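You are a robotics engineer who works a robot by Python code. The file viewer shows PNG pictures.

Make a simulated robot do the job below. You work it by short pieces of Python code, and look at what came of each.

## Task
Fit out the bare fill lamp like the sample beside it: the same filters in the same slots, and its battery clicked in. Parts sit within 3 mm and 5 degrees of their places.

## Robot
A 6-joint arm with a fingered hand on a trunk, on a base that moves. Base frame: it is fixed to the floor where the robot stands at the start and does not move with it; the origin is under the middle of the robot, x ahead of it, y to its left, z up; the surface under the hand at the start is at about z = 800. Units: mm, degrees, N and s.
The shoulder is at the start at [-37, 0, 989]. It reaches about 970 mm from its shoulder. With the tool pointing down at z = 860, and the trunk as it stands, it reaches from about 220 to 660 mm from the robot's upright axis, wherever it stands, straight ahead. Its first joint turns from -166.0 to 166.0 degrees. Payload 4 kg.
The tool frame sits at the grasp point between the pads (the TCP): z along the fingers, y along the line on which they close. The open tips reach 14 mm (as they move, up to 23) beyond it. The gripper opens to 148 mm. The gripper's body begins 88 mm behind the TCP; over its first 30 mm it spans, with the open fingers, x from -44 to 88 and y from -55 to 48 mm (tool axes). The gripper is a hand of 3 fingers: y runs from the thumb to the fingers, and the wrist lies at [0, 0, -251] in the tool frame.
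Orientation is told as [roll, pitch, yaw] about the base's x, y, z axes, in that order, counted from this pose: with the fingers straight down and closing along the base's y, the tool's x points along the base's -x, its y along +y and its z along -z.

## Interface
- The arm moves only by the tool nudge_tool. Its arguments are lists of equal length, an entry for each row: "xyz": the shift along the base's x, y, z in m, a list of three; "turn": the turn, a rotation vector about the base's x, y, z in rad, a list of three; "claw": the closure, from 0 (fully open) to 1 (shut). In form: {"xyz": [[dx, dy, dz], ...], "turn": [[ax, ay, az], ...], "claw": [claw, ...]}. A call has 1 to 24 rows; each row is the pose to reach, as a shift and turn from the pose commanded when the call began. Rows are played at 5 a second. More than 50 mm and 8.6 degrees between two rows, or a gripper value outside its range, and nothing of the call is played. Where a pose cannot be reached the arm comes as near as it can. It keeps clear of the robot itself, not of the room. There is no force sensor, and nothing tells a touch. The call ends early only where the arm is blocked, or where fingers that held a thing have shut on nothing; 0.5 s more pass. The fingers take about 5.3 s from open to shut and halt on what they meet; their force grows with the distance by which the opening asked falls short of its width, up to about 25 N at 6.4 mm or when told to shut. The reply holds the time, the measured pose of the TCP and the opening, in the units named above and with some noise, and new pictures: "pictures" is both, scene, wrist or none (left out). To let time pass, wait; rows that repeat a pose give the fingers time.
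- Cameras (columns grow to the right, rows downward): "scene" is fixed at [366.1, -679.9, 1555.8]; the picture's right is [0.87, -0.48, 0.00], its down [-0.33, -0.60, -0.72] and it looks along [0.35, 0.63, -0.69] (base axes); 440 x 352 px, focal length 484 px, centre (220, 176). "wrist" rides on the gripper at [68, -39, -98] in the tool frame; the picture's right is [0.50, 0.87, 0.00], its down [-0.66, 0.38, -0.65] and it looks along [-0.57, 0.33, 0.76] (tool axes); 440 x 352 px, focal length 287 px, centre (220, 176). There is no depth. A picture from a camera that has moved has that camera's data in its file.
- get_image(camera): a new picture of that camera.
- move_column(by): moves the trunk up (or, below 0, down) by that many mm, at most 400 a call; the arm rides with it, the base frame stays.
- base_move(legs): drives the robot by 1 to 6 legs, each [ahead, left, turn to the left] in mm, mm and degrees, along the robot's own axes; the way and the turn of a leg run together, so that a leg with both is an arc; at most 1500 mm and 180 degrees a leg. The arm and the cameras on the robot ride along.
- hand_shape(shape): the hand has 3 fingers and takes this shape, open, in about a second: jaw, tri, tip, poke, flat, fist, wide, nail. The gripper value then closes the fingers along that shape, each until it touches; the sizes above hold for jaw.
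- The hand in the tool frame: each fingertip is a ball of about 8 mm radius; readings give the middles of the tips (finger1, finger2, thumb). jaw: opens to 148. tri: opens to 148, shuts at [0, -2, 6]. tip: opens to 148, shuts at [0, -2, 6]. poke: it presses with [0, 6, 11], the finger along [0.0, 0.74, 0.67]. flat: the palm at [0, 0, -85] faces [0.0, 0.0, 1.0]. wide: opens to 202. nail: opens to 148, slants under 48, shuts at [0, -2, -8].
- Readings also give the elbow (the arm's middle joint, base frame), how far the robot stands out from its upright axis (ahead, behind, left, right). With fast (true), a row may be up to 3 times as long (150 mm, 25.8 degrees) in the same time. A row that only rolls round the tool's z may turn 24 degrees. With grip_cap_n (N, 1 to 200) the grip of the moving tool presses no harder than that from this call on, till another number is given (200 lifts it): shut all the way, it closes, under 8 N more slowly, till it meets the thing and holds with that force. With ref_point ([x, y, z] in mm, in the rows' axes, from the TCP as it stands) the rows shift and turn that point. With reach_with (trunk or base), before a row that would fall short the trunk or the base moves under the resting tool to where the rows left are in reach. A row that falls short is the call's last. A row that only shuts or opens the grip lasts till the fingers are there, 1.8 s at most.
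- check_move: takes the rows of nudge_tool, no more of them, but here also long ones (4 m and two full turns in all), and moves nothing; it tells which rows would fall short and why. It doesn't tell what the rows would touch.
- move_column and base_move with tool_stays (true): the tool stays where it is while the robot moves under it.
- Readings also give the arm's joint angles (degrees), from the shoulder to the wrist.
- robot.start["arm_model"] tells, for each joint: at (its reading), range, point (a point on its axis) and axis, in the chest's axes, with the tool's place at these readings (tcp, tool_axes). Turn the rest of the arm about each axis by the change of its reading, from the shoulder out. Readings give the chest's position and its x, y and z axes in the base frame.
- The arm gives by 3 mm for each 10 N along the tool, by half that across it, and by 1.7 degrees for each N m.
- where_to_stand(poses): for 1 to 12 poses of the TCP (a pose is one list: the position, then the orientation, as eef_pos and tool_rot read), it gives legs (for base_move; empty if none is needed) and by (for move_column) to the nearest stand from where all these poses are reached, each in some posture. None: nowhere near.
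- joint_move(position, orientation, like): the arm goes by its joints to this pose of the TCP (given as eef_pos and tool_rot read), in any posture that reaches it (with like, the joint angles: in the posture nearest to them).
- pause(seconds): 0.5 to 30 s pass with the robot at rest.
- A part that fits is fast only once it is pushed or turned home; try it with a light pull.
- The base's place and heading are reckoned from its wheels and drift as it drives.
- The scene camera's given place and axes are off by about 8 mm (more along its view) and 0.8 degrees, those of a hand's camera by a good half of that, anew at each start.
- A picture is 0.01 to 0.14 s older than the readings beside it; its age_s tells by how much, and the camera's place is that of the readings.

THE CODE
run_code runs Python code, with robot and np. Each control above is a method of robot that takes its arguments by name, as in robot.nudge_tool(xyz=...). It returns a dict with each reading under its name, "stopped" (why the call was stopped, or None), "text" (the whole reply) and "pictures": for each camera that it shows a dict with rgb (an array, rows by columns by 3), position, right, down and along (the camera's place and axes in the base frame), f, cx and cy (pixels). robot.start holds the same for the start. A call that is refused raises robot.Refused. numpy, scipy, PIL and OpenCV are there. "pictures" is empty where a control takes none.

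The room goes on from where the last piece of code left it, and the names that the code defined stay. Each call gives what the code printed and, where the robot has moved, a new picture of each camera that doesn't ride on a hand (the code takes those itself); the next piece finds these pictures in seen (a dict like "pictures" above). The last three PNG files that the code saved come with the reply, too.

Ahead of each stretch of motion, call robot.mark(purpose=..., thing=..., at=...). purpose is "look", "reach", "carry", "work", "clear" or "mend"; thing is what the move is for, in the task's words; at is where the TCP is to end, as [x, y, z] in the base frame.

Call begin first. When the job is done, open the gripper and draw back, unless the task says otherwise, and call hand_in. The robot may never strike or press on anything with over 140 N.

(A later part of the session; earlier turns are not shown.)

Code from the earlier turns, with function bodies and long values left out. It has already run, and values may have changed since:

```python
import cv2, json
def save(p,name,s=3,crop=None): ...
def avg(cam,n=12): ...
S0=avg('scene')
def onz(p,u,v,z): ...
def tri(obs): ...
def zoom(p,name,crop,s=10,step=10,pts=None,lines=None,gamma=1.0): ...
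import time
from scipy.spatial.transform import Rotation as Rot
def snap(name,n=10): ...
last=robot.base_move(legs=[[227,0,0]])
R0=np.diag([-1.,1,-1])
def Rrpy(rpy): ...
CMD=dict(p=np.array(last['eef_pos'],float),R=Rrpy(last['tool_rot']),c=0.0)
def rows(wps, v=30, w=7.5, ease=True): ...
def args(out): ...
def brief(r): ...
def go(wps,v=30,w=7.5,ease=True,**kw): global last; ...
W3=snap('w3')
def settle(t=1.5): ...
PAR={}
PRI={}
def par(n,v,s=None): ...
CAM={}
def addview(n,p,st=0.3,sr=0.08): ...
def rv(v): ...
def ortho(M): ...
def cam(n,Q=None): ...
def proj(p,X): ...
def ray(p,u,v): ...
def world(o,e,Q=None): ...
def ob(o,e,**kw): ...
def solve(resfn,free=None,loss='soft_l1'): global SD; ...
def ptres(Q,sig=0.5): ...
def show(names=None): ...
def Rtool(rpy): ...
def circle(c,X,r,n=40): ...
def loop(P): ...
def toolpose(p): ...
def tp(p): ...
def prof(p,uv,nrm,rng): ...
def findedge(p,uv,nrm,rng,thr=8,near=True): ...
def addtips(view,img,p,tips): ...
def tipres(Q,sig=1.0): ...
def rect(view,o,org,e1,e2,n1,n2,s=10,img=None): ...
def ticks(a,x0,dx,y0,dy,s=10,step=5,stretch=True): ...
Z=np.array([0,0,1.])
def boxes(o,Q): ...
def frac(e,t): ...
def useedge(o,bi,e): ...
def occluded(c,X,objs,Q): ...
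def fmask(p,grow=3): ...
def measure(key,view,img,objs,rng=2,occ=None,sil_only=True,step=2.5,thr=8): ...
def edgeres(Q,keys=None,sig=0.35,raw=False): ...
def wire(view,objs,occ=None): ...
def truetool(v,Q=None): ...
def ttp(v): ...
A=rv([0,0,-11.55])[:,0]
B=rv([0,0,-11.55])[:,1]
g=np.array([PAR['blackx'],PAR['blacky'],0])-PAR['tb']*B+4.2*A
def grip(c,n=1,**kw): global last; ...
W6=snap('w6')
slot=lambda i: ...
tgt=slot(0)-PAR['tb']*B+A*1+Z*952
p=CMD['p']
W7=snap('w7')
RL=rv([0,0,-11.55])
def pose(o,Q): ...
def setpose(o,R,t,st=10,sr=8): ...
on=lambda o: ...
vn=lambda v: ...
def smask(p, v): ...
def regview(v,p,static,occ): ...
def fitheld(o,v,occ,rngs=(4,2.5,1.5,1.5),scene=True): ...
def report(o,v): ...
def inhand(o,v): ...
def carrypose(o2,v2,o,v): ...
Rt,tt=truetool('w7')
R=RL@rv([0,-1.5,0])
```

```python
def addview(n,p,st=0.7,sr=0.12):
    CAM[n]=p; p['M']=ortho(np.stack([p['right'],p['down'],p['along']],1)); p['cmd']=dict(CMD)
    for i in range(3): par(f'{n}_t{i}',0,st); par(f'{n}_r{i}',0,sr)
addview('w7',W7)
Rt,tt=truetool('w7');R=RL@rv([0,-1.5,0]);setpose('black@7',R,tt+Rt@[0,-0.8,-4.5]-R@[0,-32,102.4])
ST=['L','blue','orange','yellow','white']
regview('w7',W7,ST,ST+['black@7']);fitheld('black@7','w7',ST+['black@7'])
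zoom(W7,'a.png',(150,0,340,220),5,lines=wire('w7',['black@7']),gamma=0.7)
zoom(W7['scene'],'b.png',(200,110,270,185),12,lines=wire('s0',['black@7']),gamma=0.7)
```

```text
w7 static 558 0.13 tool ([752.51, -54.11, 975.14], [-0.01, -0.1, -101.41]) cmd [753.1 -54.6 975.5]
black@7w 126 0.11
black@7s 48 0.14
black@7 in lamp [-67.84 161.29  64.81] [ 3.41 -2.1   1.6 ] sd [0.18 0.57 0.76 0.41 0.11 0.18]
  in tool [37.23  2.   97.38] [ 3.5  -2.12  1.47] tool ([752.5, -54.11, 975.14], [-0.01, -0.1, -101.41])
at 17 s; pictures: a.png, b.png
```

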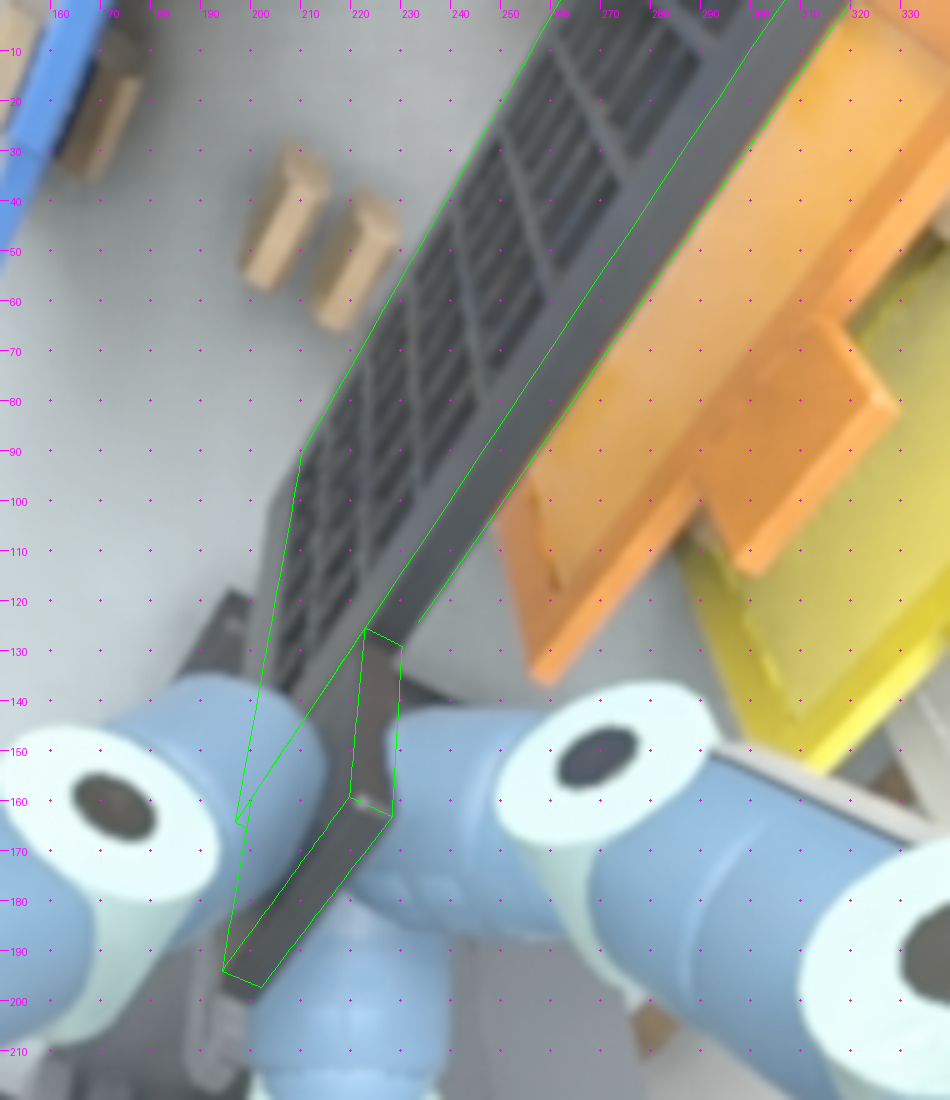

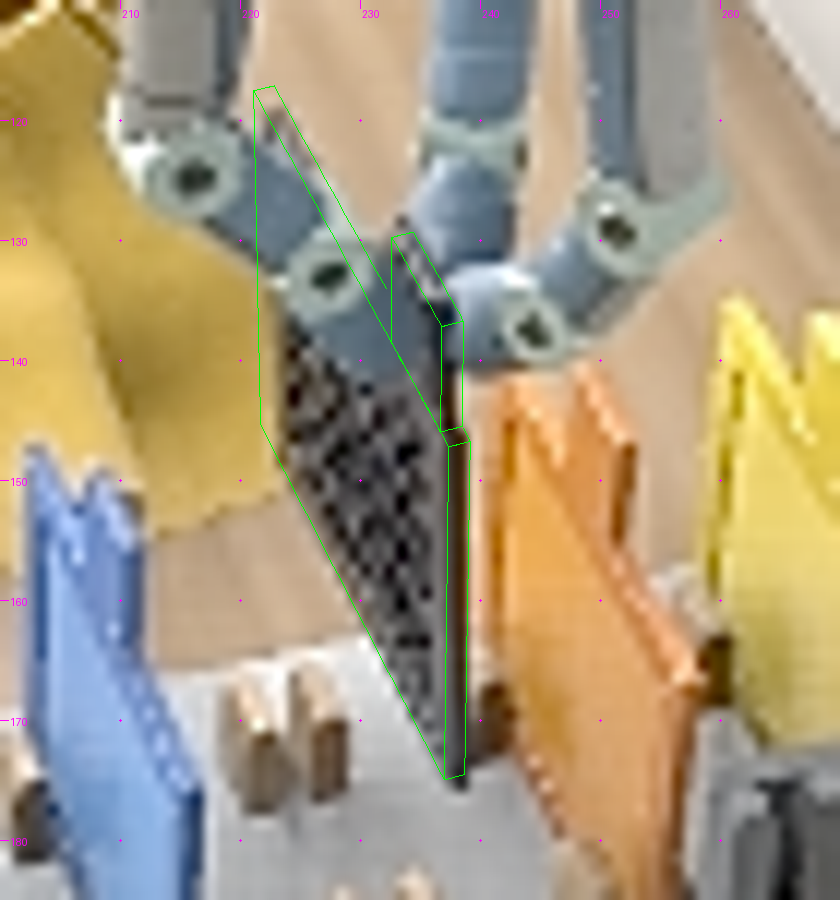

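```python
def initpts(o,pts):
    def f(Q): return np.concatenate([(proj(cam(v,Q),world(o,e,Q))-uv)/0.7 for v,e,uv in pts])
    solve(f,on(o)); print('init res',(f(PAR)*0.7))
initpts('black@7',[('w7','-t/2,-W/2,0',(204,100)),('w7','t/2,-tb+tw/2,H+th',(229,163)),('w7','t/2,-tb-tw/2,H+th',(201,201)),('w7','t/2,-tb+tw/2,H',(229,131)),('s0','-t/2,-W/2,0',(237.3,176)),('s0','t/2,W/2,H',(223.8,118.8)),('s0','-t/2,W/2,0',(223.3,149)),('s0','t/2,-tb+tw/2,H+th',(234.3,127.8))])
report('black@7','w7')
fitheld('black@7','w7',ST+['black@7'],(2.5,1.5,1.5))
zoom(W7,'a.png',(150,0,340,220),5,lines=wire('w7',['black@7']),gamma=0.7)
zoom(W7['scene'],'b.png',(200,110,270,185),12,lines=wire('s0',['black@7']),gamma=0.7)
```

```text
init res [-0.1  0.   0.3 -0.  -0.1 -0.4 -0.1  0.5  0.3 -0.  -0.4 -0.2 -0.1 -0.5
 -0.4  0.4]
black@7 in lamp [-67.89 154.34  64.79] [-1.37 -2.06  0.18] sd [0.56 0.48 0.59 0.31 0.29 0.6 ]
  in tool [30.28  1.93 97.42] [-1.27 -2.07  0.04] tool ([752.5, -54.11, 975.14], [-0.01, -0.1, -101.41])
black@7w 128 0.1
black@7s 47 0.13
black@7 in lamp [-67.67 153.63  64.64] [-2.14 -2.08  0.05] sd [0.15 0.44 0.65 0.3  0.1  0.14]
  in tool [29.56  2.14 97.58] [-2.05 -2.1  -0.08] tool ([752.52, -54.11, 975.15], [-0.02, -0.09, -101.41])
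at 17 s; pictures: a.png, b.png
```

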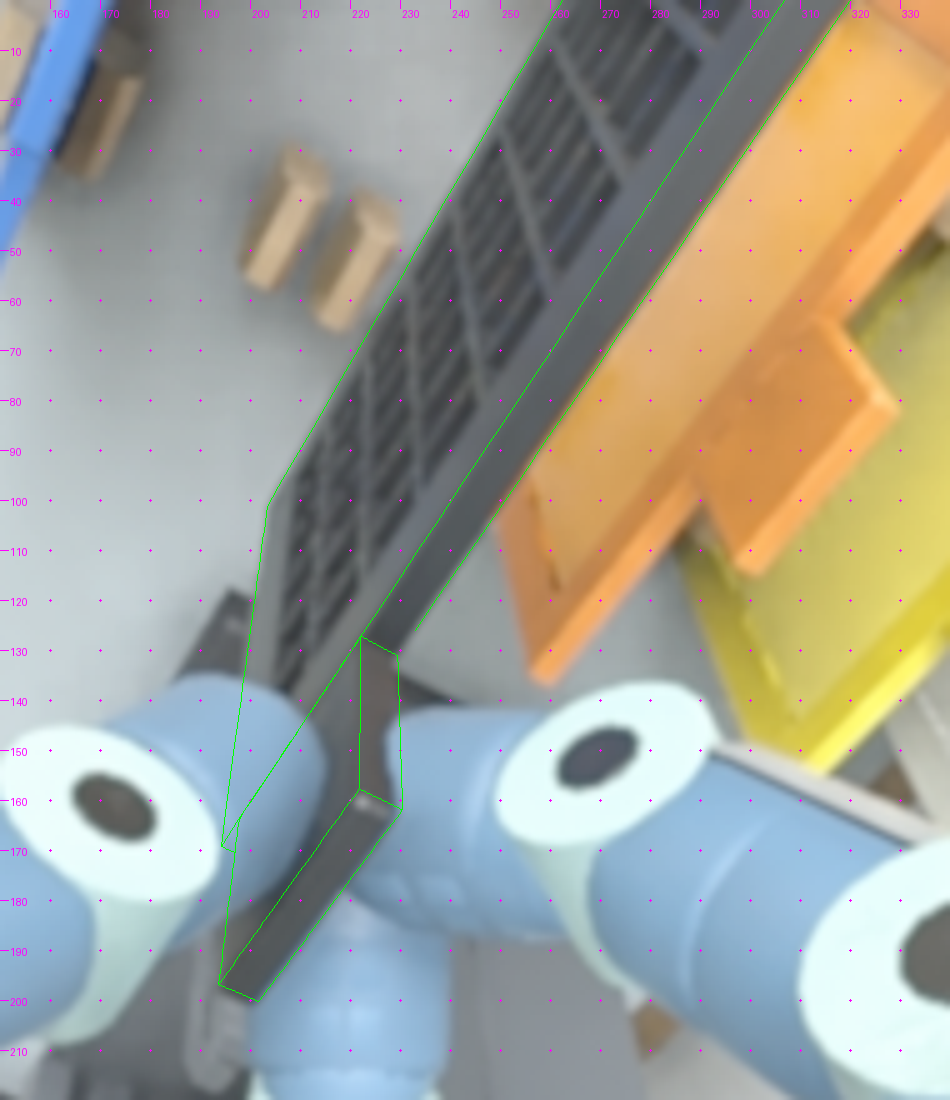

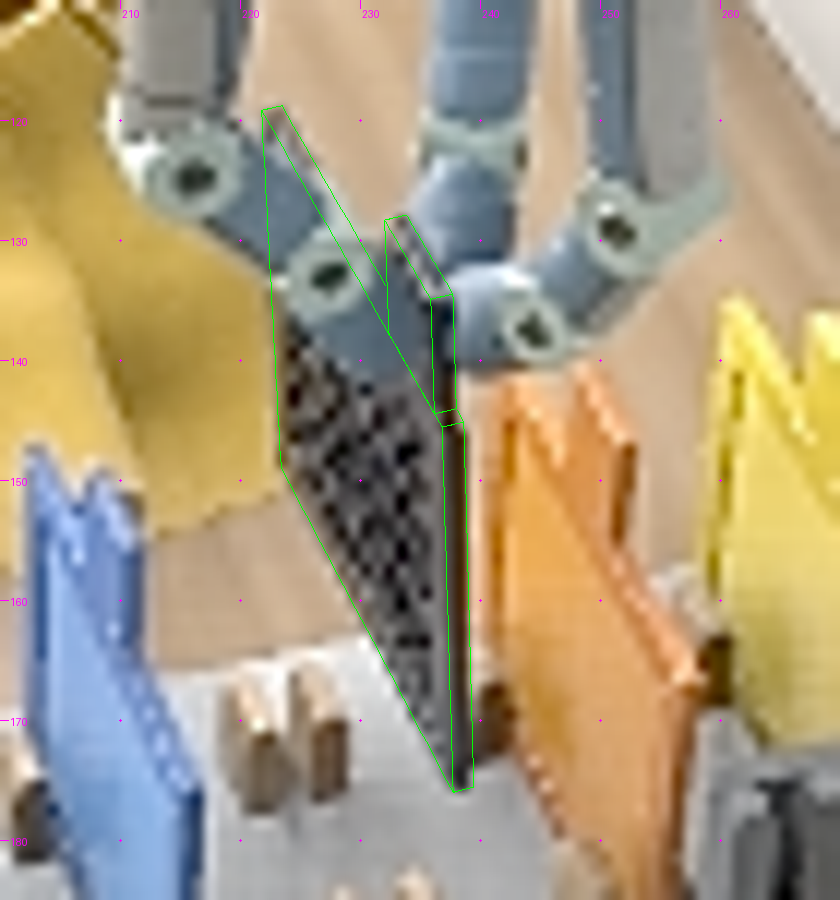

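```python
def toolfor(H,pl,rl=(0,0,0)):
    Rh,th=H;Rl,tl=pose('L',PAR);R=Rl@rv(rl);t=tl+Rl@np.array(pl,float)
    Rt=R@Rh.T;return t-Rt@th,Rot.from_matrix(Rt@R0)
def smooth(P,n=2):
    P=[np.array(p,float) for p in P]
    for _ in range(n):
        P=[P[0]]+[q for a,b in zip(P,P[1:]) for q in(0.75*a+0.25*b,0.25*a+0.75*b)][1:-1]+[P[-1]]
    return P
def path(P,Rend=None,cend=None,rfrac=(0,1),cfrac=(0,1),n=2):
    P=smooth([CMD['p']]+list(P),n);d=np.cumsum([np.linalg.norm(b-a) for a,b in zip(P,P[1:])]);d/=d[-1]
    Rend=CMD['R'] if Rend is None else (Rend if isinstance(Rend,Rot) else Rrpy(Rend));dr=(Rend*CMD['R'].inv()).as_rotvec();cend=CMD['c'] if cend is None else cend
    fr=lambda s,f:float(np.clip((s-f[0])/(f[1]-f[0]),0,1))
    return [(p,Rot.from_rotvec(dr*fr(s,rfrac))*CMD['R'],CMD['c']+(cend-CMD['c'])*fr(s,cfrac)) for p,s in zip(P[1:],d)]
Hh=inhand('black@7','w7')
P=[toolfor(Hh,q)[0] for q in((-66,140,122),(-48,45,136),(-36.1,0,123))]
go(path(P,toolfor(Hh,(0,0,0))[1]),v=20)
settle(1)
W8=snap('w8');addview('w8',W8); save(W8,'w.png',3)
carrypose('black@8','w8','black@7','w7')
regview('w8',W8,['L'],['L','black@8']);carrypose('black@8','w8','black@7','w7');fitheld('black@8','w8',ST+['black@8'],(3,2,1.5,1.5))
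zoom(W8,'a.png',(150,0,340,220),5,lines=wire('w8',['black@8','L']),gamma=0.7)
zoom(W8['scene'],'b.png',(240,120,320,230),10,lines=wire('s0',['black@8']),gamma=0.7)
```

```text
{'stopped': None, 'clock': 19.8, 'eef_pos': [755.7, -213.9, 1029.8], 'tool_rot': [-1.8, 2.0, -101.4], 'opening': 8.7, 'fingertips': [[5.7, 6.1, 2.5], [-6.4, 6.3, 2.5], [0.0, -7.6, 5.1]], 'joint angles': [22.6, 34.5, 0.0, 75.4, 4.5, 66.1, -13.1], 'chest position': [175.8, -0.7, 1143.7]}
cmd [ 755.4 -215.2 1032.3] [  -2.1    2.  -101.5] 1.0 rows 11
w8 static 220 0.23 tool ([755.01, -213.85, 1029.32], [-1.85, 1.95, -101.37]) cmd [ 755.4 -215.2 1032.3]
black@8w 121 0.18
black@8s 66 0.17
black@8 in lamp [-36.56   1.22 121.23] [-0.16 -0.31  0.2 ] sd [0.14 0.4  0.39 0.3  0.1  0.13]
  in tool [29.75  1.96 96.33] [-2.13 -2.17  0.  ] tool ([755.03, -213.88, 1029.38], [-1.86, 1.97, -101.37])
at 20 s; pictures: scene, w.png, a.png, b.png
```

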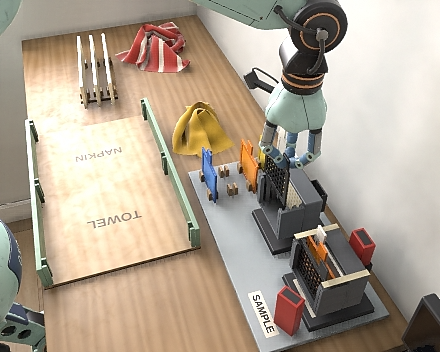

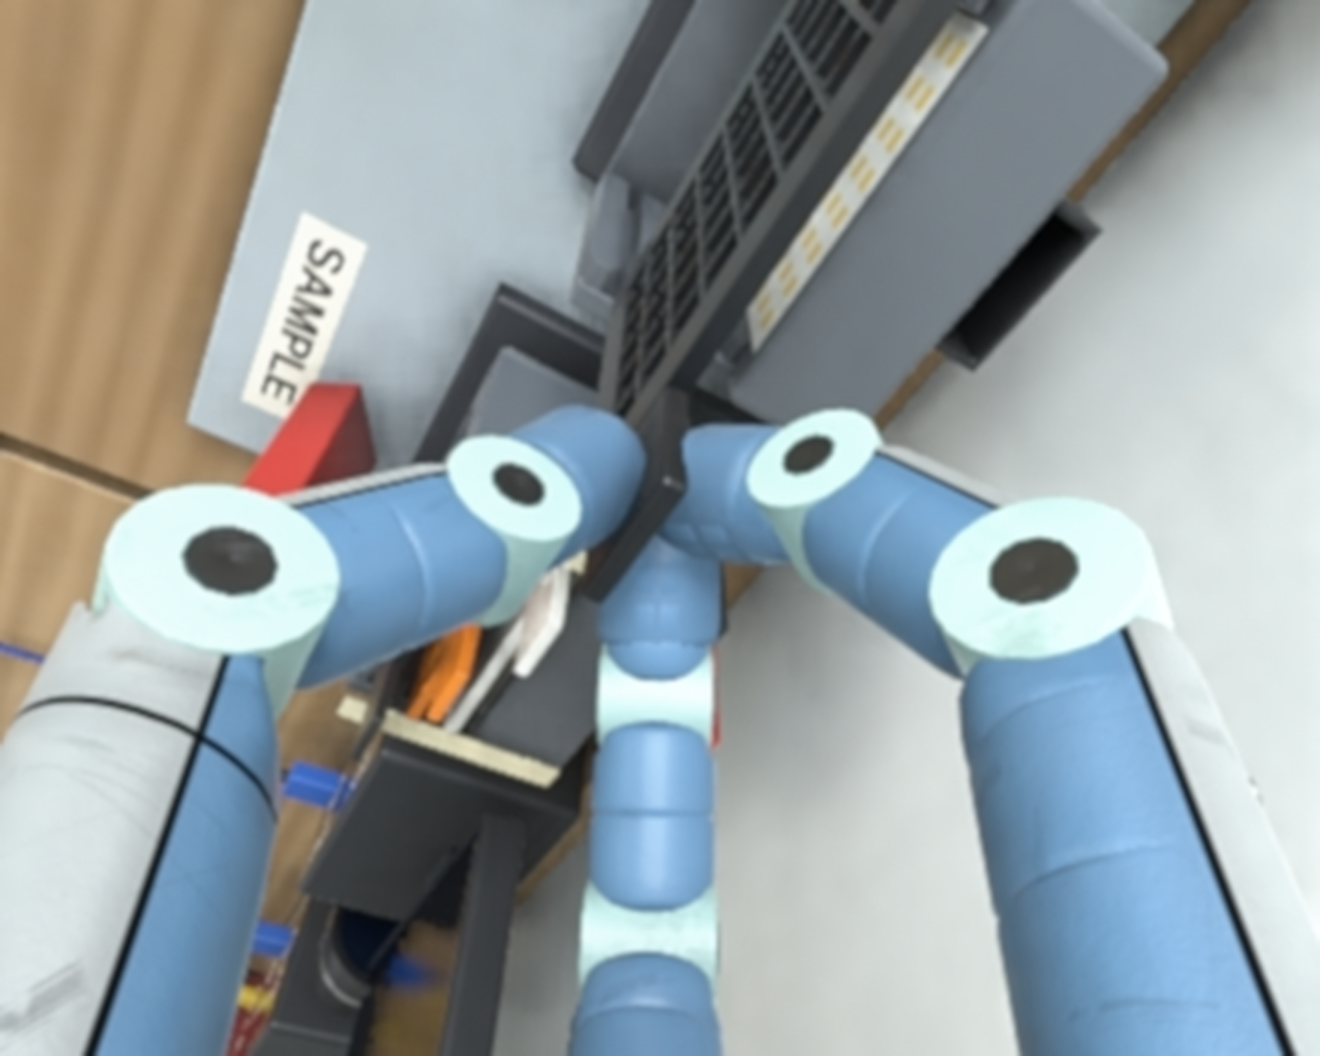

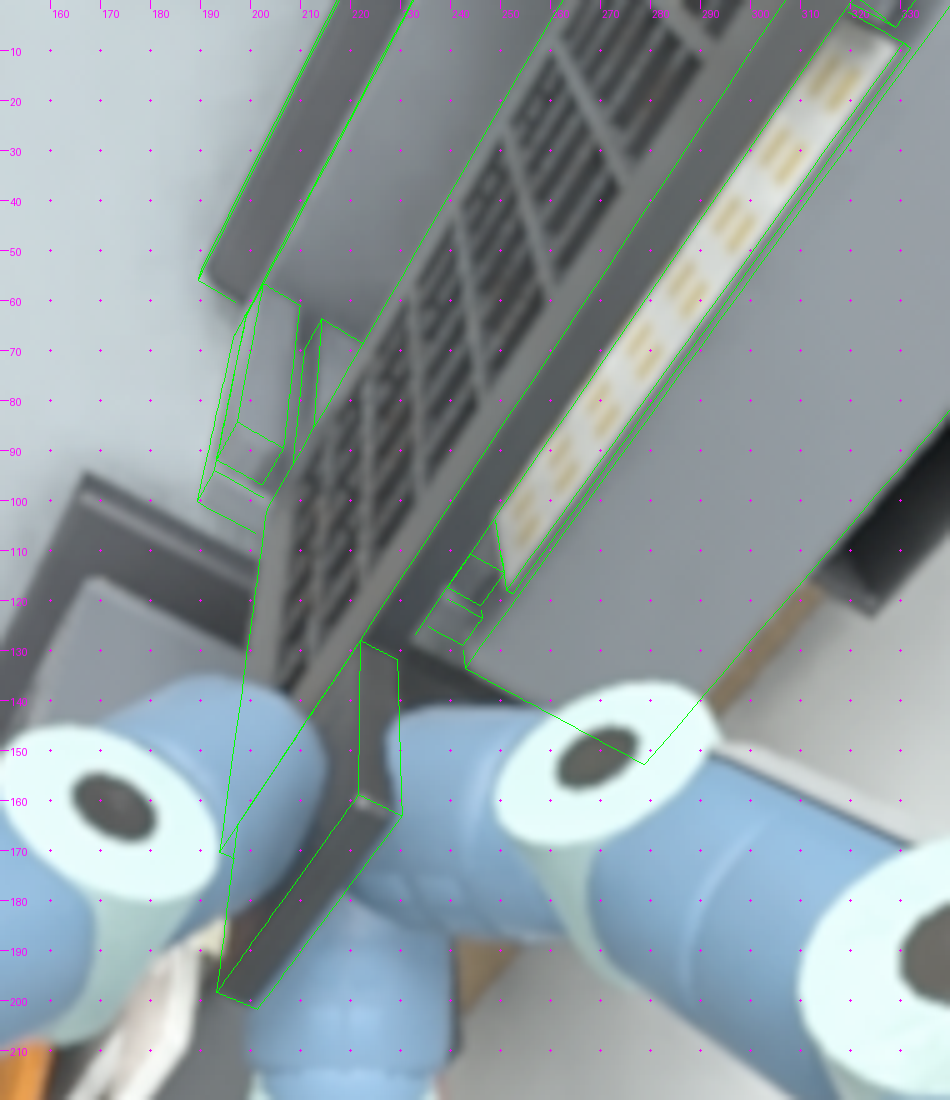

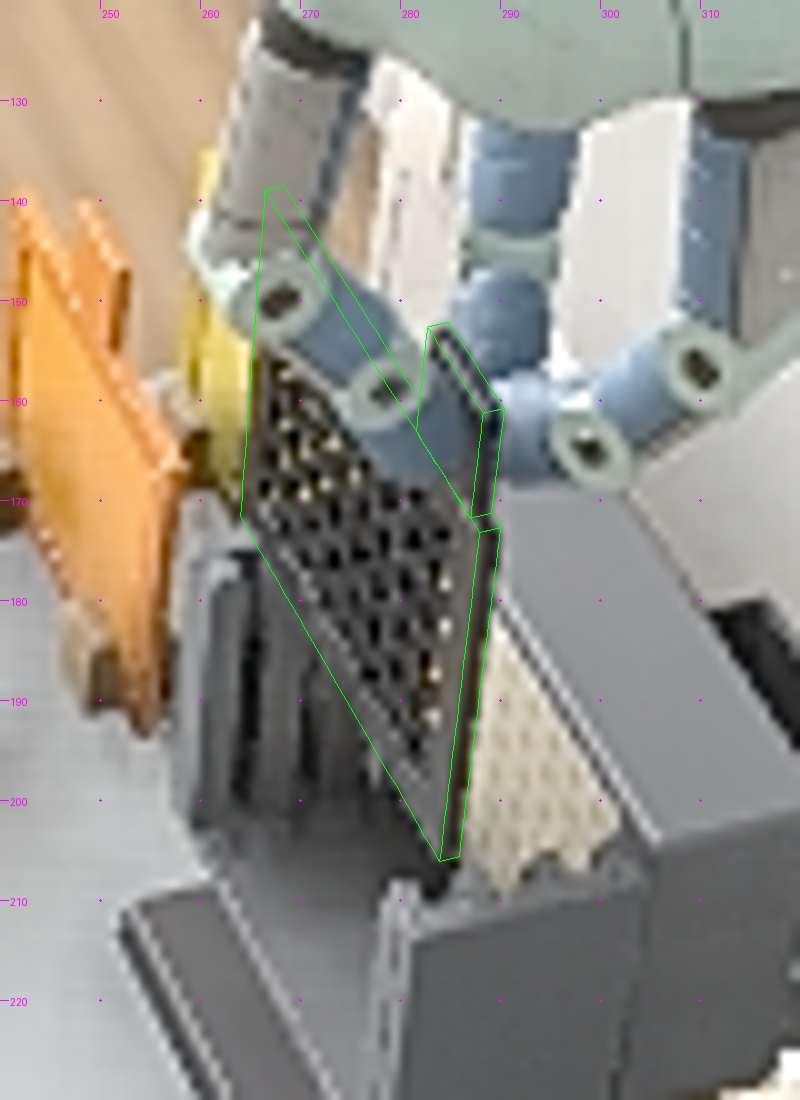

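```python
def samehand(Q,pairs,s=0.15):
    out=[]
    for (o1,v1),(o2,v2) in pairs:
        X=[]
        for o,v in((o1,v1),(o2,v2)):
            R,t=pose(o,Q);Rt,tt=truetool(v,Q);X.append((np.array([[0,-47,0],[0,47,0],[0,0,100]])@R.T+t-tt)@Rt)
        out.append(((X[0]-X[1])/s).ravel())
    return np.concatenate(out)
PAIRS=[(('black@7','w7'),('black@8','w8'))]
t0=time.time()
solve(lambda Q:np.concatenate([ptres(Q,1.0),tipres(Q),edgeres(Q),samehand(Q,PAIRS)]))
print(time.time()-t0);show('zm Lx Ly Lyaw d w wi z1 z2 L s1 sp W H wt0 wt1 wt2'.split());report('black@8','w8')
def correct(o,v,pl,rl=(0,0,0),rot=True):
    # the commanded pose that brings the held part to pl, given where it is measured now
    Rt,tt=truetool(v);c=CAM[v]['cmd']
    if rot:
        p,R=toolfor(inhand(o,v),pl,rl);return c['p']+(p-tt),R*Rot.from_matrix(Rt@R0).inv()*c['R']
    Rl,tl=pose('L',PAR);return c['p']+(tl+Rl@np.array(pl,float)-pose(o,PAR)[1]),c['R']
p,R=correct('black@8','w8',(PAR['s1'],0,114.5),rot=False);print(p-CMD['p'])
go([(p,R,None)],v=4)
settle(1)
def look(n,o,prev,pv,static=['L'],occ=None,crop=(240,120,320,230),rngs=(2,1.5,1.5)):
    v=f'w{n}';p=snap(v);addview(v,p);o2=f'{o}@{n}';occ=(occ or static)+[o2]
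    carrypose(o2,v,prev,pv);regview(v,p,static,occ);carrypose(o2,v,prev,pv);print('if unmoved in hand:');report(o2,v);fitheld(o2,v,occ,rngs)
    zoom(p,'a.png',(130,0,380,240),5,lines=wire(v,[o2],occ),gamma=0.7)
    zoom(p['scene'],'b.png',crop,10,lines=wire('s0',[o2],occ),gamma=0.7)
    return p
W9=look(9,'black','black@8','w8')
```

```text
7.251636743545532
zm=812.78±0.79; Lx=796.34±0.49; Ly=-190.38±0.46; Lyaw=-11.70±0.13; d=33.77±0.25; w=53.88±0.13; wi=48.47±0.16; z1=119.39±0.32; z2=112.32±0.31; L=46.12±0.25; s1=-36.34±0.24; sp=13.88±0.06; W=94.26±0.22; H=79.42±0.26; wt0=2.05±0.27; wt1=-4.09±0.36; wt2=8.06±0.51
black@8 in lamp [-36.77   1.24 121.02] [-0.14 -0.35  0.21] sd [0.4  0.49 0.71 0.23 0.11 0.17]
  in tool [29.29  2.28 96.96] [-2.1  -2.18 -0.12] tool ([754.95, -213.82, 1029.72], [-1.83, 1.96, -101.4])
[ 0.2 -1.3 -6.5]
{'stopped': None, 'clock': 20.7, 'eef_pos': [756.2, -216.5, 1023.6], 'tool_rot': [-2.2, 2.0, -101.5], 'opening': 8.7, 'fingertips': [[5.7, 6.1, 2.5], [-6.4, 6.3, 2.5], [0.0, -7.6, 5.1]], 'joint angles': [22.8, 35.4, 0.0, 75.0, 4.6, 66.1, -13.3], 'chest position': [175.8, -0.7, 1143.7]}
cmd [ 755.6 -216.5 1025.8] [  -2.1    2.  -101.5] 1.0 rows 2
w9 static 229 0.18 tool ([755.04, -215.49, 1023.04], [-2.26, 2.13, -101.5]) cmd [ 755.6 -216.5 1025.8]
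if unmoved in hand:
black@9 in lamp [-37.01  -0.1  114.44] [0.03 0.08 0.12] sd [0 0 0 0 0 0]
  in tool [29.29  2.28 96.96] [-2.1  -2.18 -0.12] tool ([755.04, -215.49, 1023.04], [-2.26, 2.13, -101.5])
black@9w 118 0.17
black@9s 62 0.14
black@9 in lamp [-37.    -0.27 114.58] [-0.08  0.09  0.18] sd [0.13 0.39 0.36 0.3  0.1  0.12]
  in tool [29.14  2.28 96.84] [-2.21 -2.18 -0.08] tool ([755.06, -215.52, 1023.06], [-2.27, 2.14, -101.48])
at 21 s; pictures: scene, a.png, b.png
```

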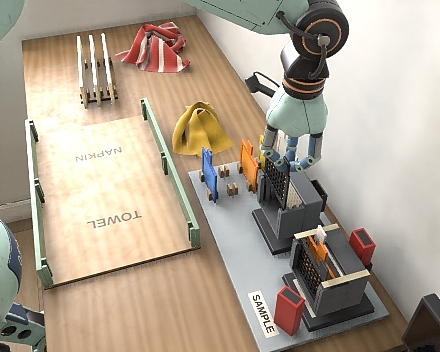

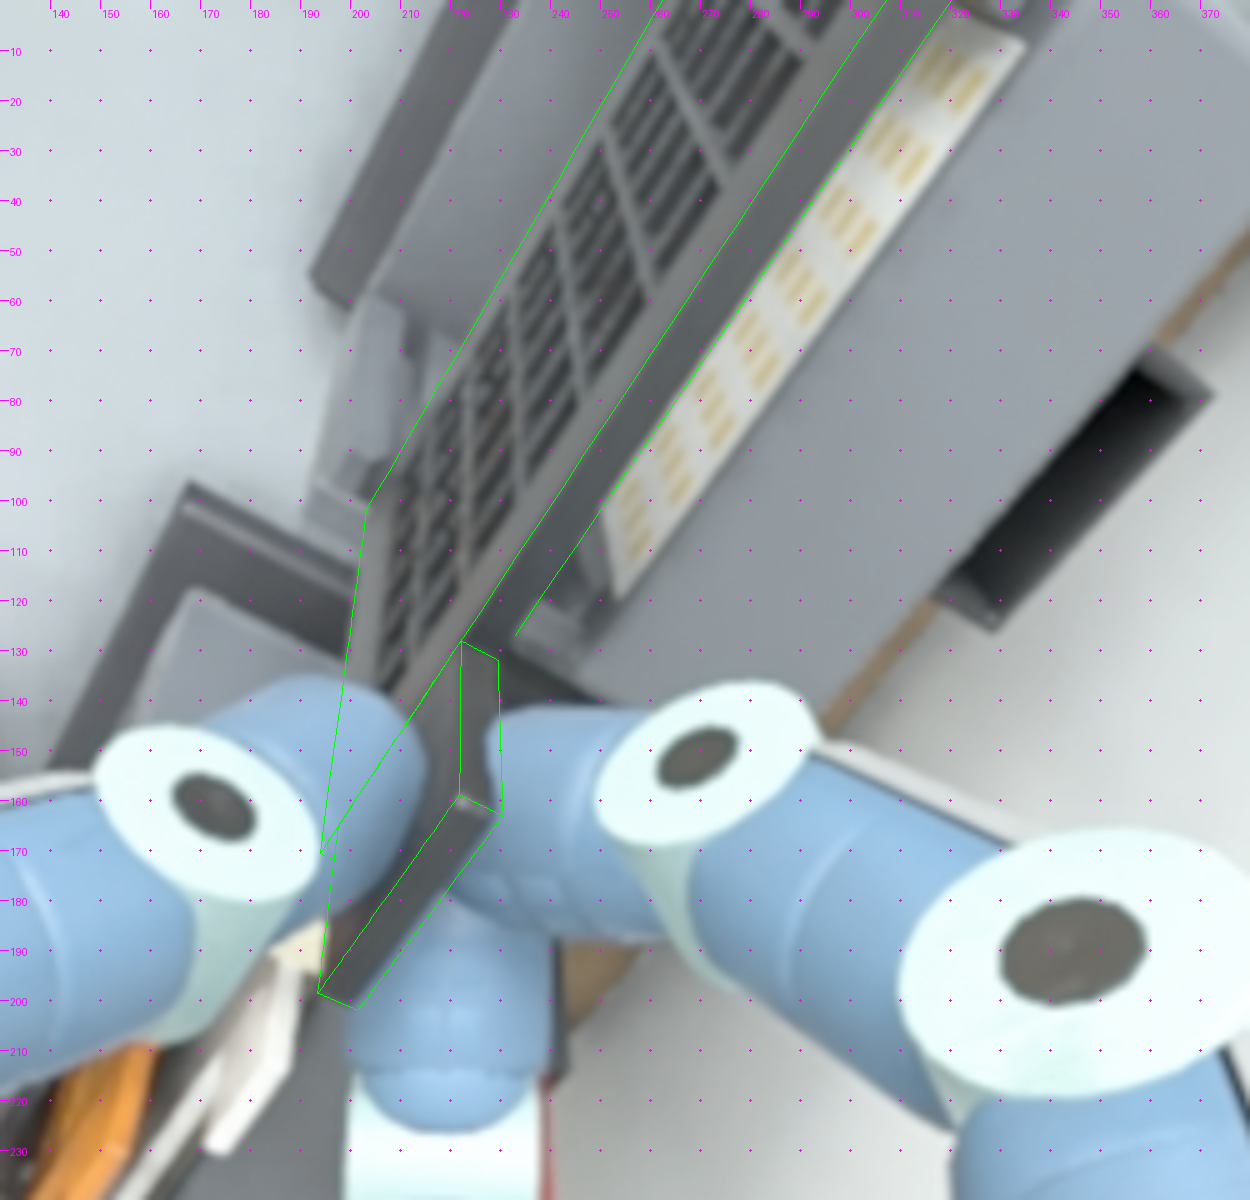

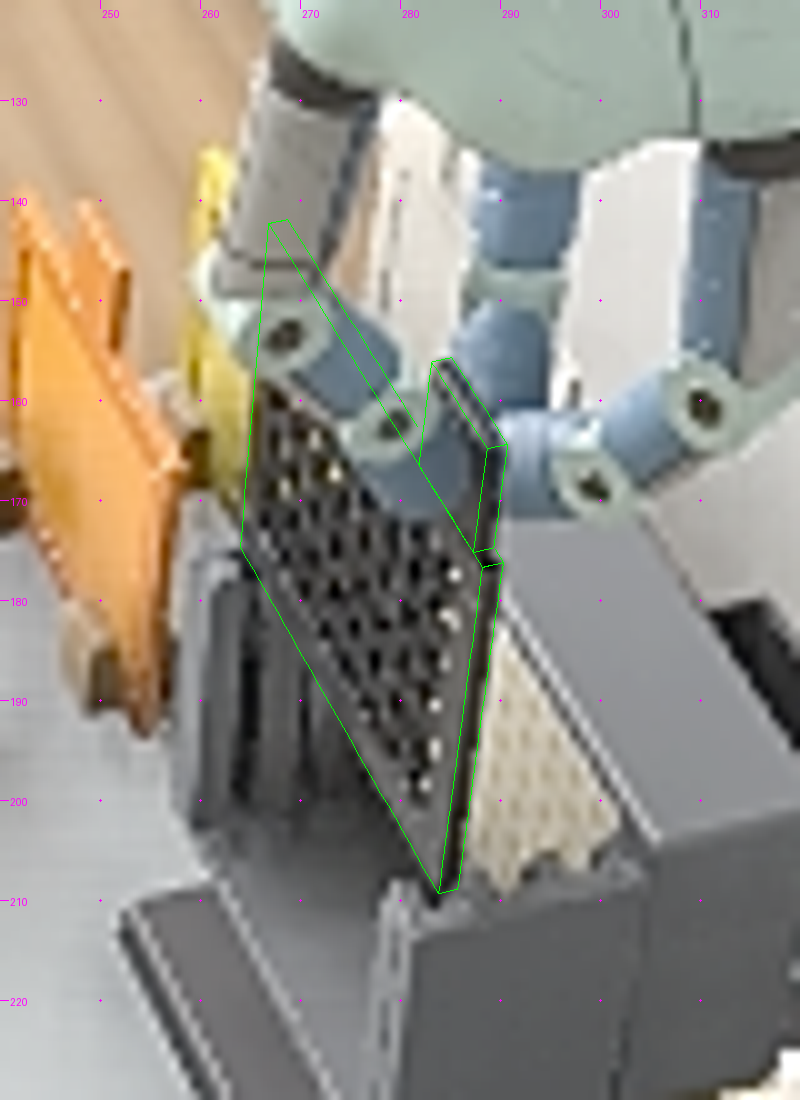

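```python
p,R=correct('black@9','w9',(PAR['s1'],0,105),rot=False);print(p-CMD['p'])
go([(p,R,None)],v=3.5)
settle(1)
W10=look(10,'black','black@9','w9')
```

```text
[ 0.7  0.1 -9.6]
{'stopped': None, 'clock': 21.8, 'eef_pos': [757.9, -216.7, 1015.8], 'tool_rot': [-2.2, 2.0, -101.5], 'opening': 8.7, 'fingertips': [[5.7, 6.1, 2.5], [-6.4, 6.3, 2.5], [0.0, -7.6, 5.1]], 'joint angles': [22.7, 36.1, 0.0, 75.2, 4.6, 65.2, -13.3], 'chest position': [175.8, -0.7, 1143.7]}
cmd [ 756.3 -216.4 1016.3] [  -2.1    2.  -101.5] 1.0 rows 4
w10 static 236 0.13 tool ([756.24, -215.53, 1015.05], [-2.26, 2.15, -101.37]) cmd [ 756.3 -216.4 1016.3]
if unmoved in hand:
black@10 in lamp [-35.9   -0.02 106.57] [-0.07  0.09  0.3 ] sd [0 0 0 0 0 0]
  in tool [29.14  2.28 96.84] [-2.21 -2.18 -0.08] tool ([756.24, -215.53, 1015.05], [-2.26, 2.15, -101.37])
black@10w 115 0.12
black@10s 61 0.17
black@10 in lamp [-36.09   0.18 106.48] [0.06 0.28 0.02] sd [0.13 0.39 0.39 0.3  0.1  0.13]
  in tool [29.35  2.06 96.93] [-2.09 -2.02 -0.37] tool ([756.31, -215.59, 1015.02], [-2.29, 2.16, -101.36])
at 22 s; pictures: scene, a.png, b.png
```

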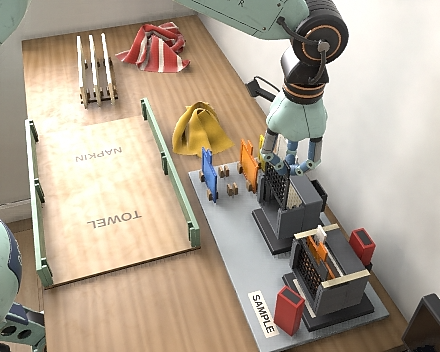

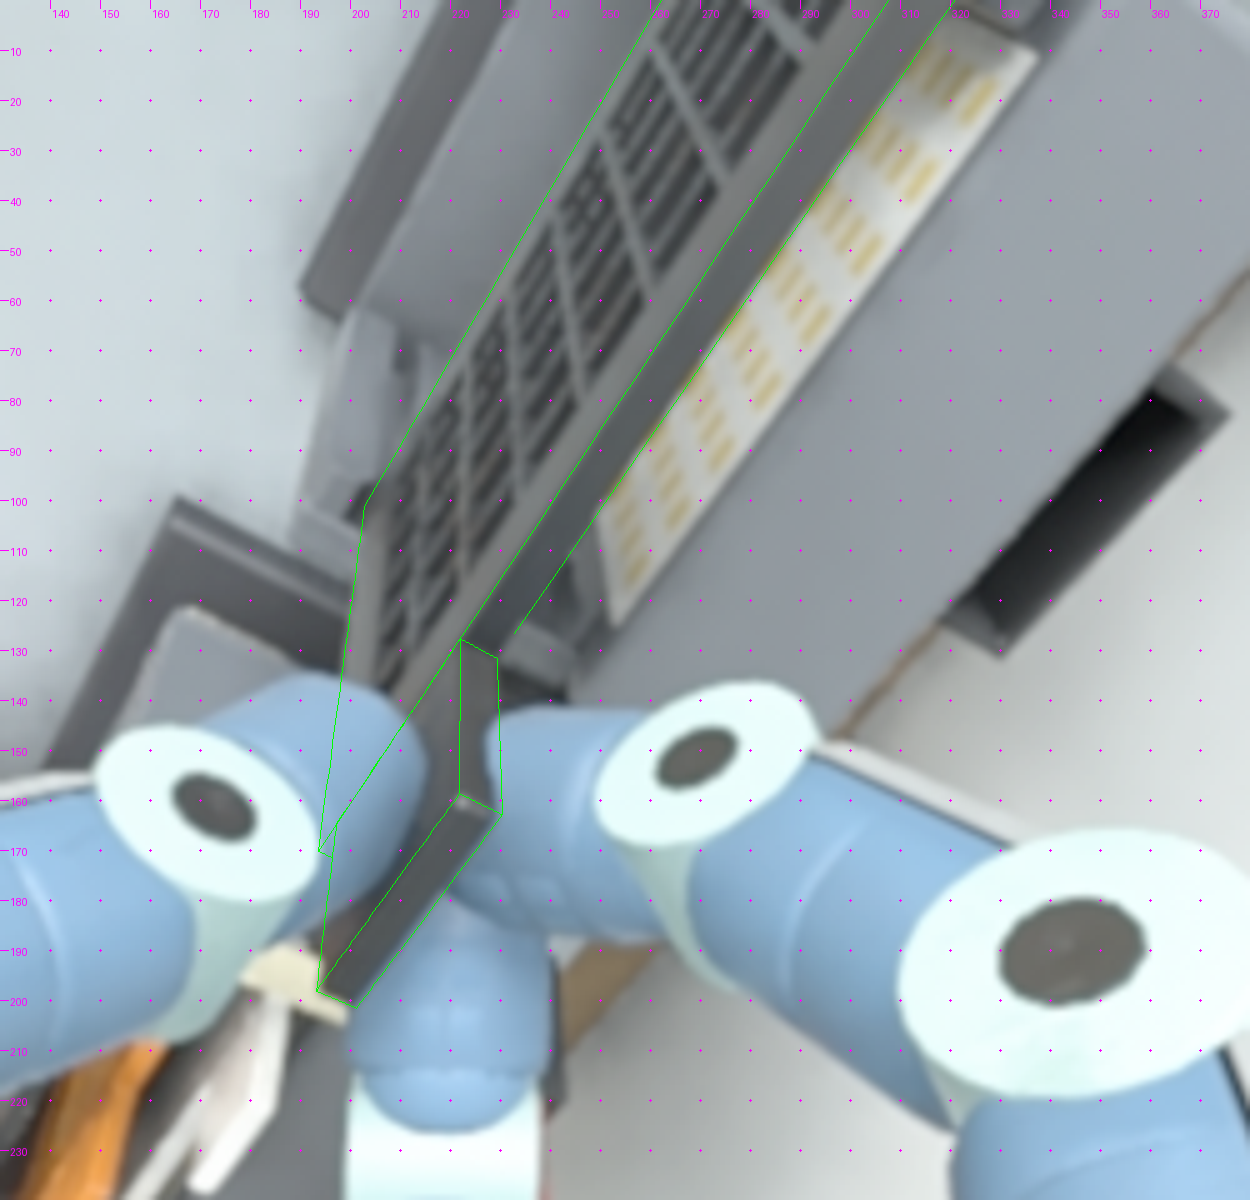

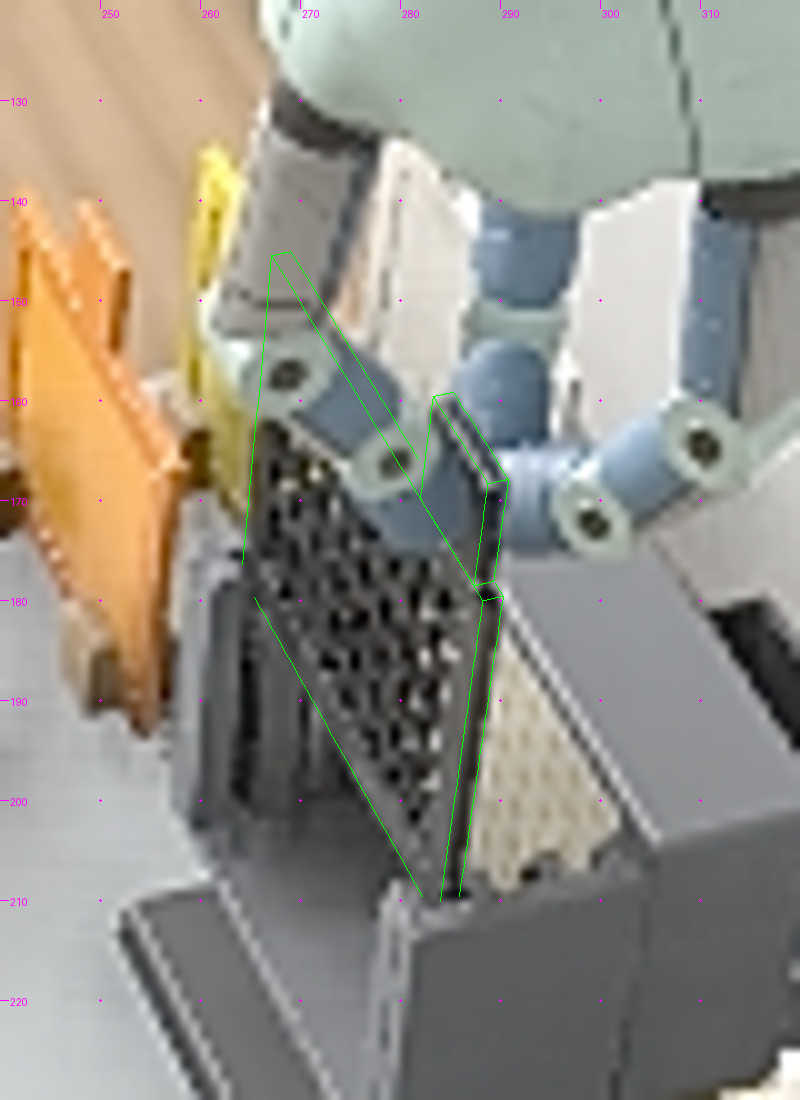

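```python
Rl,tl=pose('L',PAR);ts=tl+Rl@[0,-166,0]
par('Sx',ts[0],10);par('Sy',ts[1],10);par('Syaw',PAR['Lyaw'],1)
pts=[('s0','ba0,bw,0',(281.7,279.5)),('s0','ba0,-bw,0',(309.3,332)),('s0','ba1,-bw,0',(374,312.5)),('w8','ba0,bw,0',(166.5,93.7)),('w5','ba0,bw,0',(393/3,704/3)),('w4','ba0,bw,0',(459/3,606/3))]
f=lambda Q:np.concatenate([(proj(cam(v,Q),world('S',e,Q))-uv)/0.7 for v,e,uv in pts])
solve(f,['Sx','Sy','Syaw']);print(f(PAR)*.7);show()
Rs,ts=pose('S',PAR);print(Rl.T@(ts-tl))
SF=['black@S','orange@S','white@S']
for i,o in enumerate(SF): setpose(o,Rs,ts+Rs@[PAR['s1']+i*PAR['sp'],0,41],5,0.5)
SV=('s0','w3','w4','w7','w8')
for rng in(2.5,1.5):
    for v in SV: measure('S'+v,v,CAM[v],['S']+SF,rng,occ=['L','S']+SF+{'w7':['black@7'],'w8':['black@8']}.get(v,[]))
    solve(lambda Q:edgeres(Q,['S'+v for v in SV]),['Sx','Sy','Syaw']+sum([on(o) for o in SF],[]))
Rs,ts=pose('S',PAR);print(Rl.T@(ts-tl),PAR['Syaw'])
for o in SF: print(o,Rs.T@(pose(o,PAR)[1]-ts))
zoom(S0,'a.png',(265,215,395,345),8,gamma=0.7,lines=wire('s0',['S']+SF))
zoom(W7,'b.png',(80,200,220,352),7,gamma=0.7,lines=wire('w7',['S']+SF,['L','S']+SF))
zoom(W3,'c.png',(0,150,110,280),7,gamma=0.7,lines=wire('w3',['S']+SF,['L','S']+SF))
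```

```text
[ 0.2 -1.7 -0.4  0.4  0.2 -0.4  0.5  0.2 -0.5  0.2 -0.3 -0. ]
Sx=759.68±0.56; Sy=-352.37±0.57; Syaw=-11.65±0.42
[  -3.  -166.1    0. ]
[  -2.9 -166.1    0. ] -11.424179375200206
black@S [-36.1   1.1  42.9]
orange@S [-22.5   1.3  42.7]
white@S [-8.3 -0.2 43.6]
at 22 s; pictures: a.png, b.png, c.png
```

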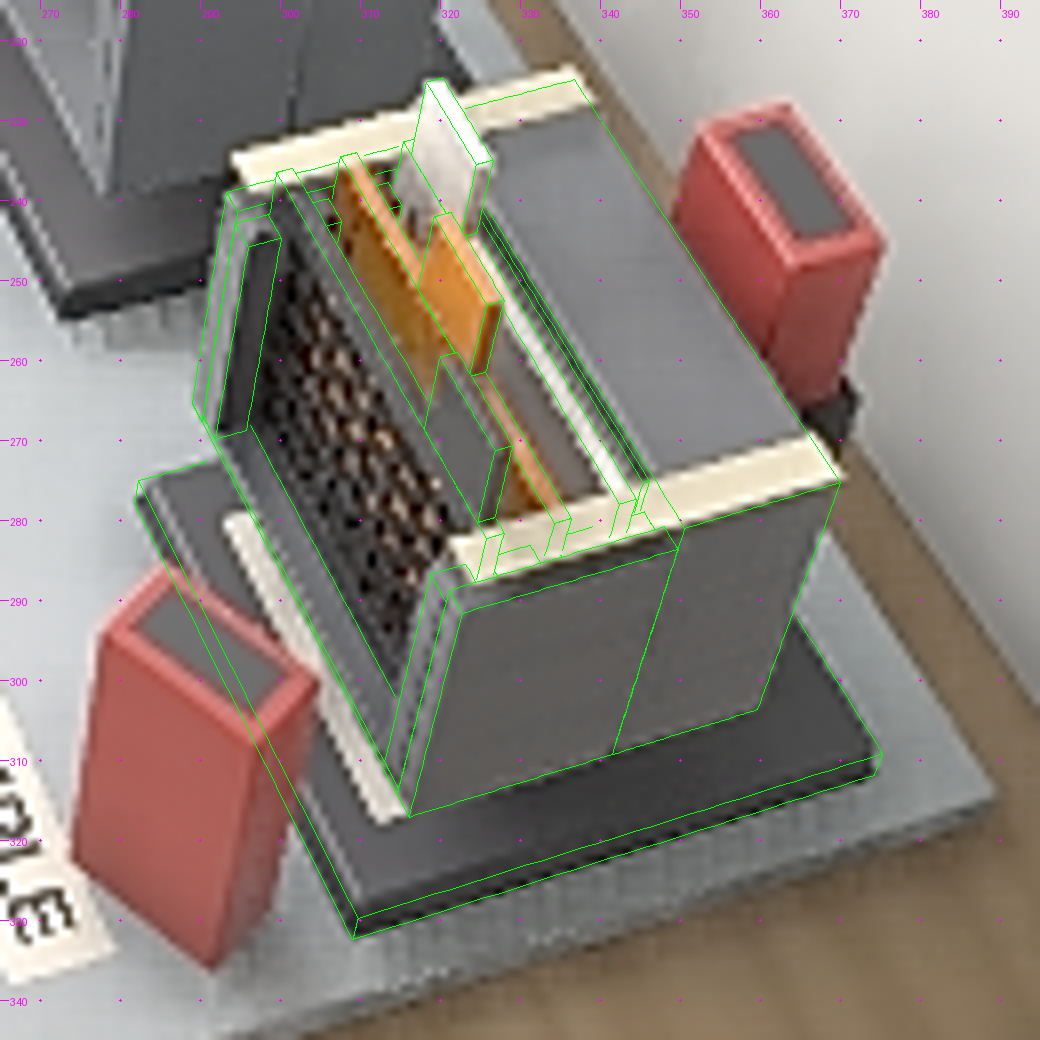

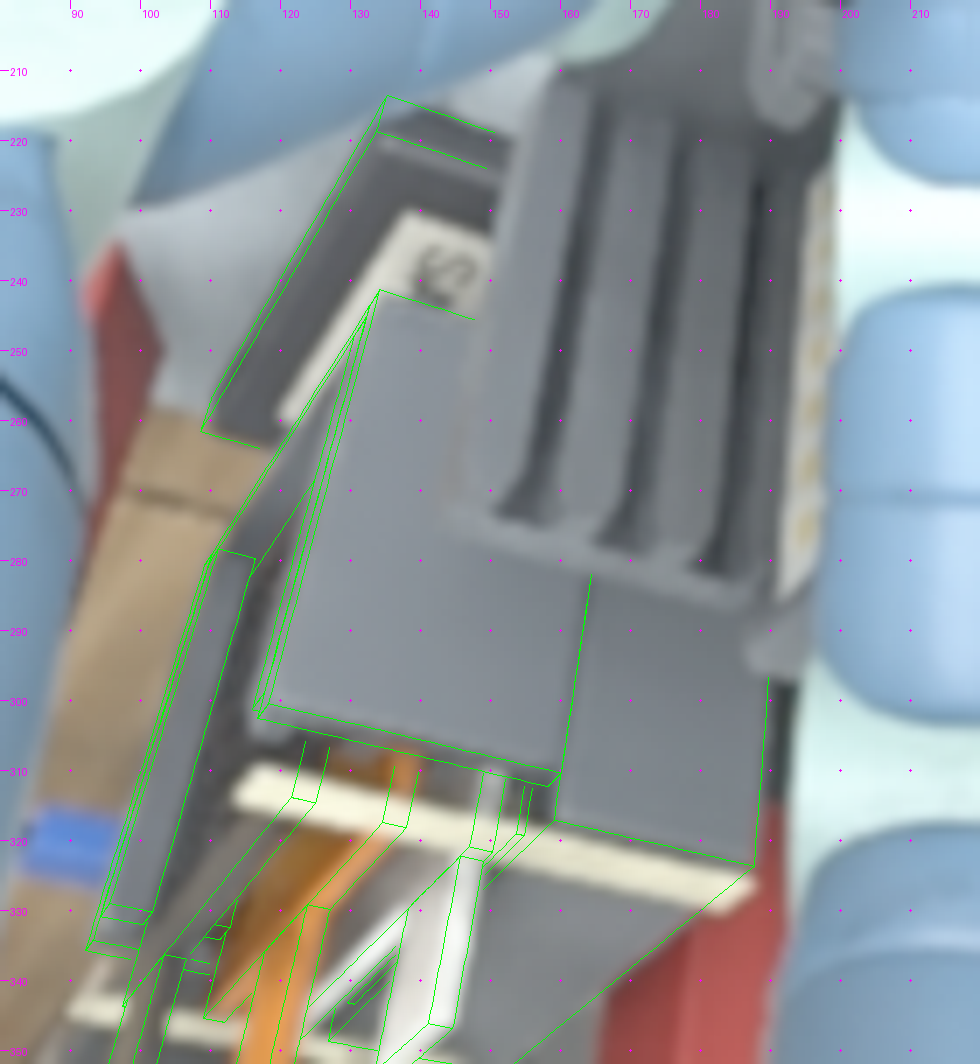

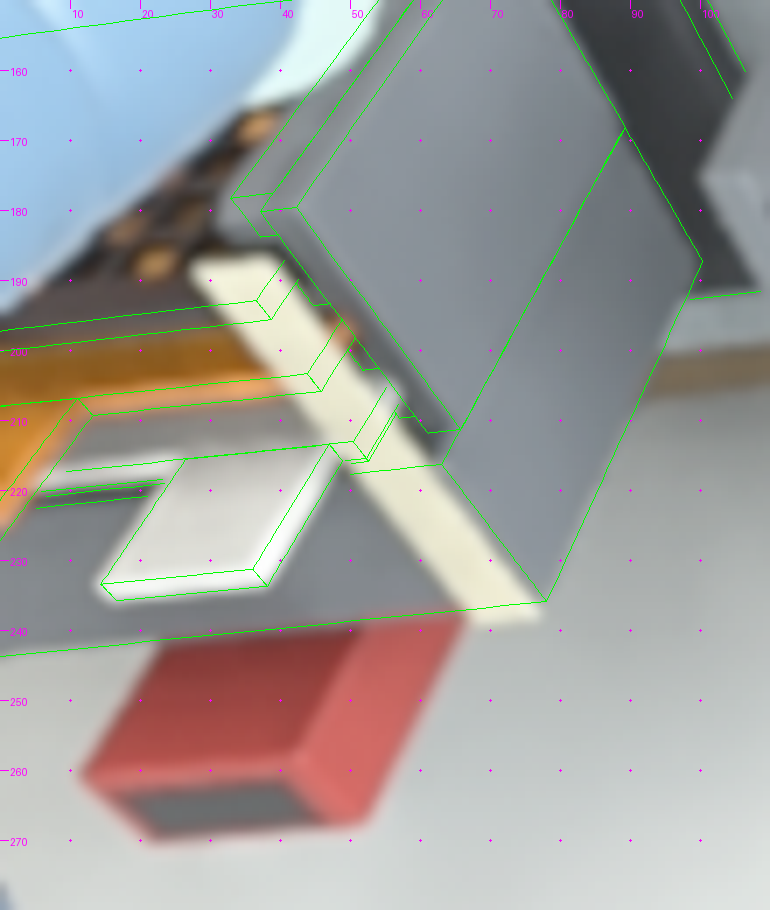

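```python
PAR['zf']=42.5;PRI['zf']=(42.5,0.5)
p,R=correct('black@10','w10',(PAR['s1'],0,42.0),rot=False);print(p-CMD['p'])
go([(p,R,None)],v=8)
settle(1)
W11=look(11,'black','black@10','w10',crop=(240,140,330,250))
```

```text
[ -0.3  -0.1 -64.5]
{'stopped': None, 'clock': 24.1, 'eef_pos': [757.1, -216.0, 950.8], 'tool_rot': [-2.2, 2.0, -101.5], 'opening': 8.8, 'fingertips': [[5.7, 6.1, 2.5], [-6.4, 6.3, 2.5], [0.0, -7.6, 5.1]], 'joint angles': [22.4, 40.6, 0.0, 78.0, 4.9, 57.8, -13.7], 'chest position': [175.6, -0.6, 1143.8]}
cmd [ 756.  -216.5  951.8] [  -2.1    2.  -101.5] 1.0 rows 10
w11 static 295 0.18 tool ([756.33, -215.45, 952.31], [-2.26, 1.98, -101.54]) cmd [ 756.  -216.5  951.8]
if unmoved in hand:
black@11 in lamp [-35.95   0.02  43.66] [-0.12  0.25 -0.17] sd [0 0 0 0 0 0]
  in tool [29.35  2.06 96.93] [-2.09 -2.02 -0.37] tool ([756.33, -215.45, 952.31], [-2.26, 1.98, -101.54])
black@11w 102 0.16
black@11s 34 0.3
black@11 in lamp [-36.72   3.49  45.38] [2.07 0.58 0.47] sd [0.12 0.53 0.51 0.32 0.11 0.15]
  in tool [32.9   1.26 95.37] [ 0.08 -1.68  0.28] tool ([756.33, -215.47, 952.31], [-2.27, 1.99, -101.52])
at 24 s; pictures: scene, a.png, b.png
```

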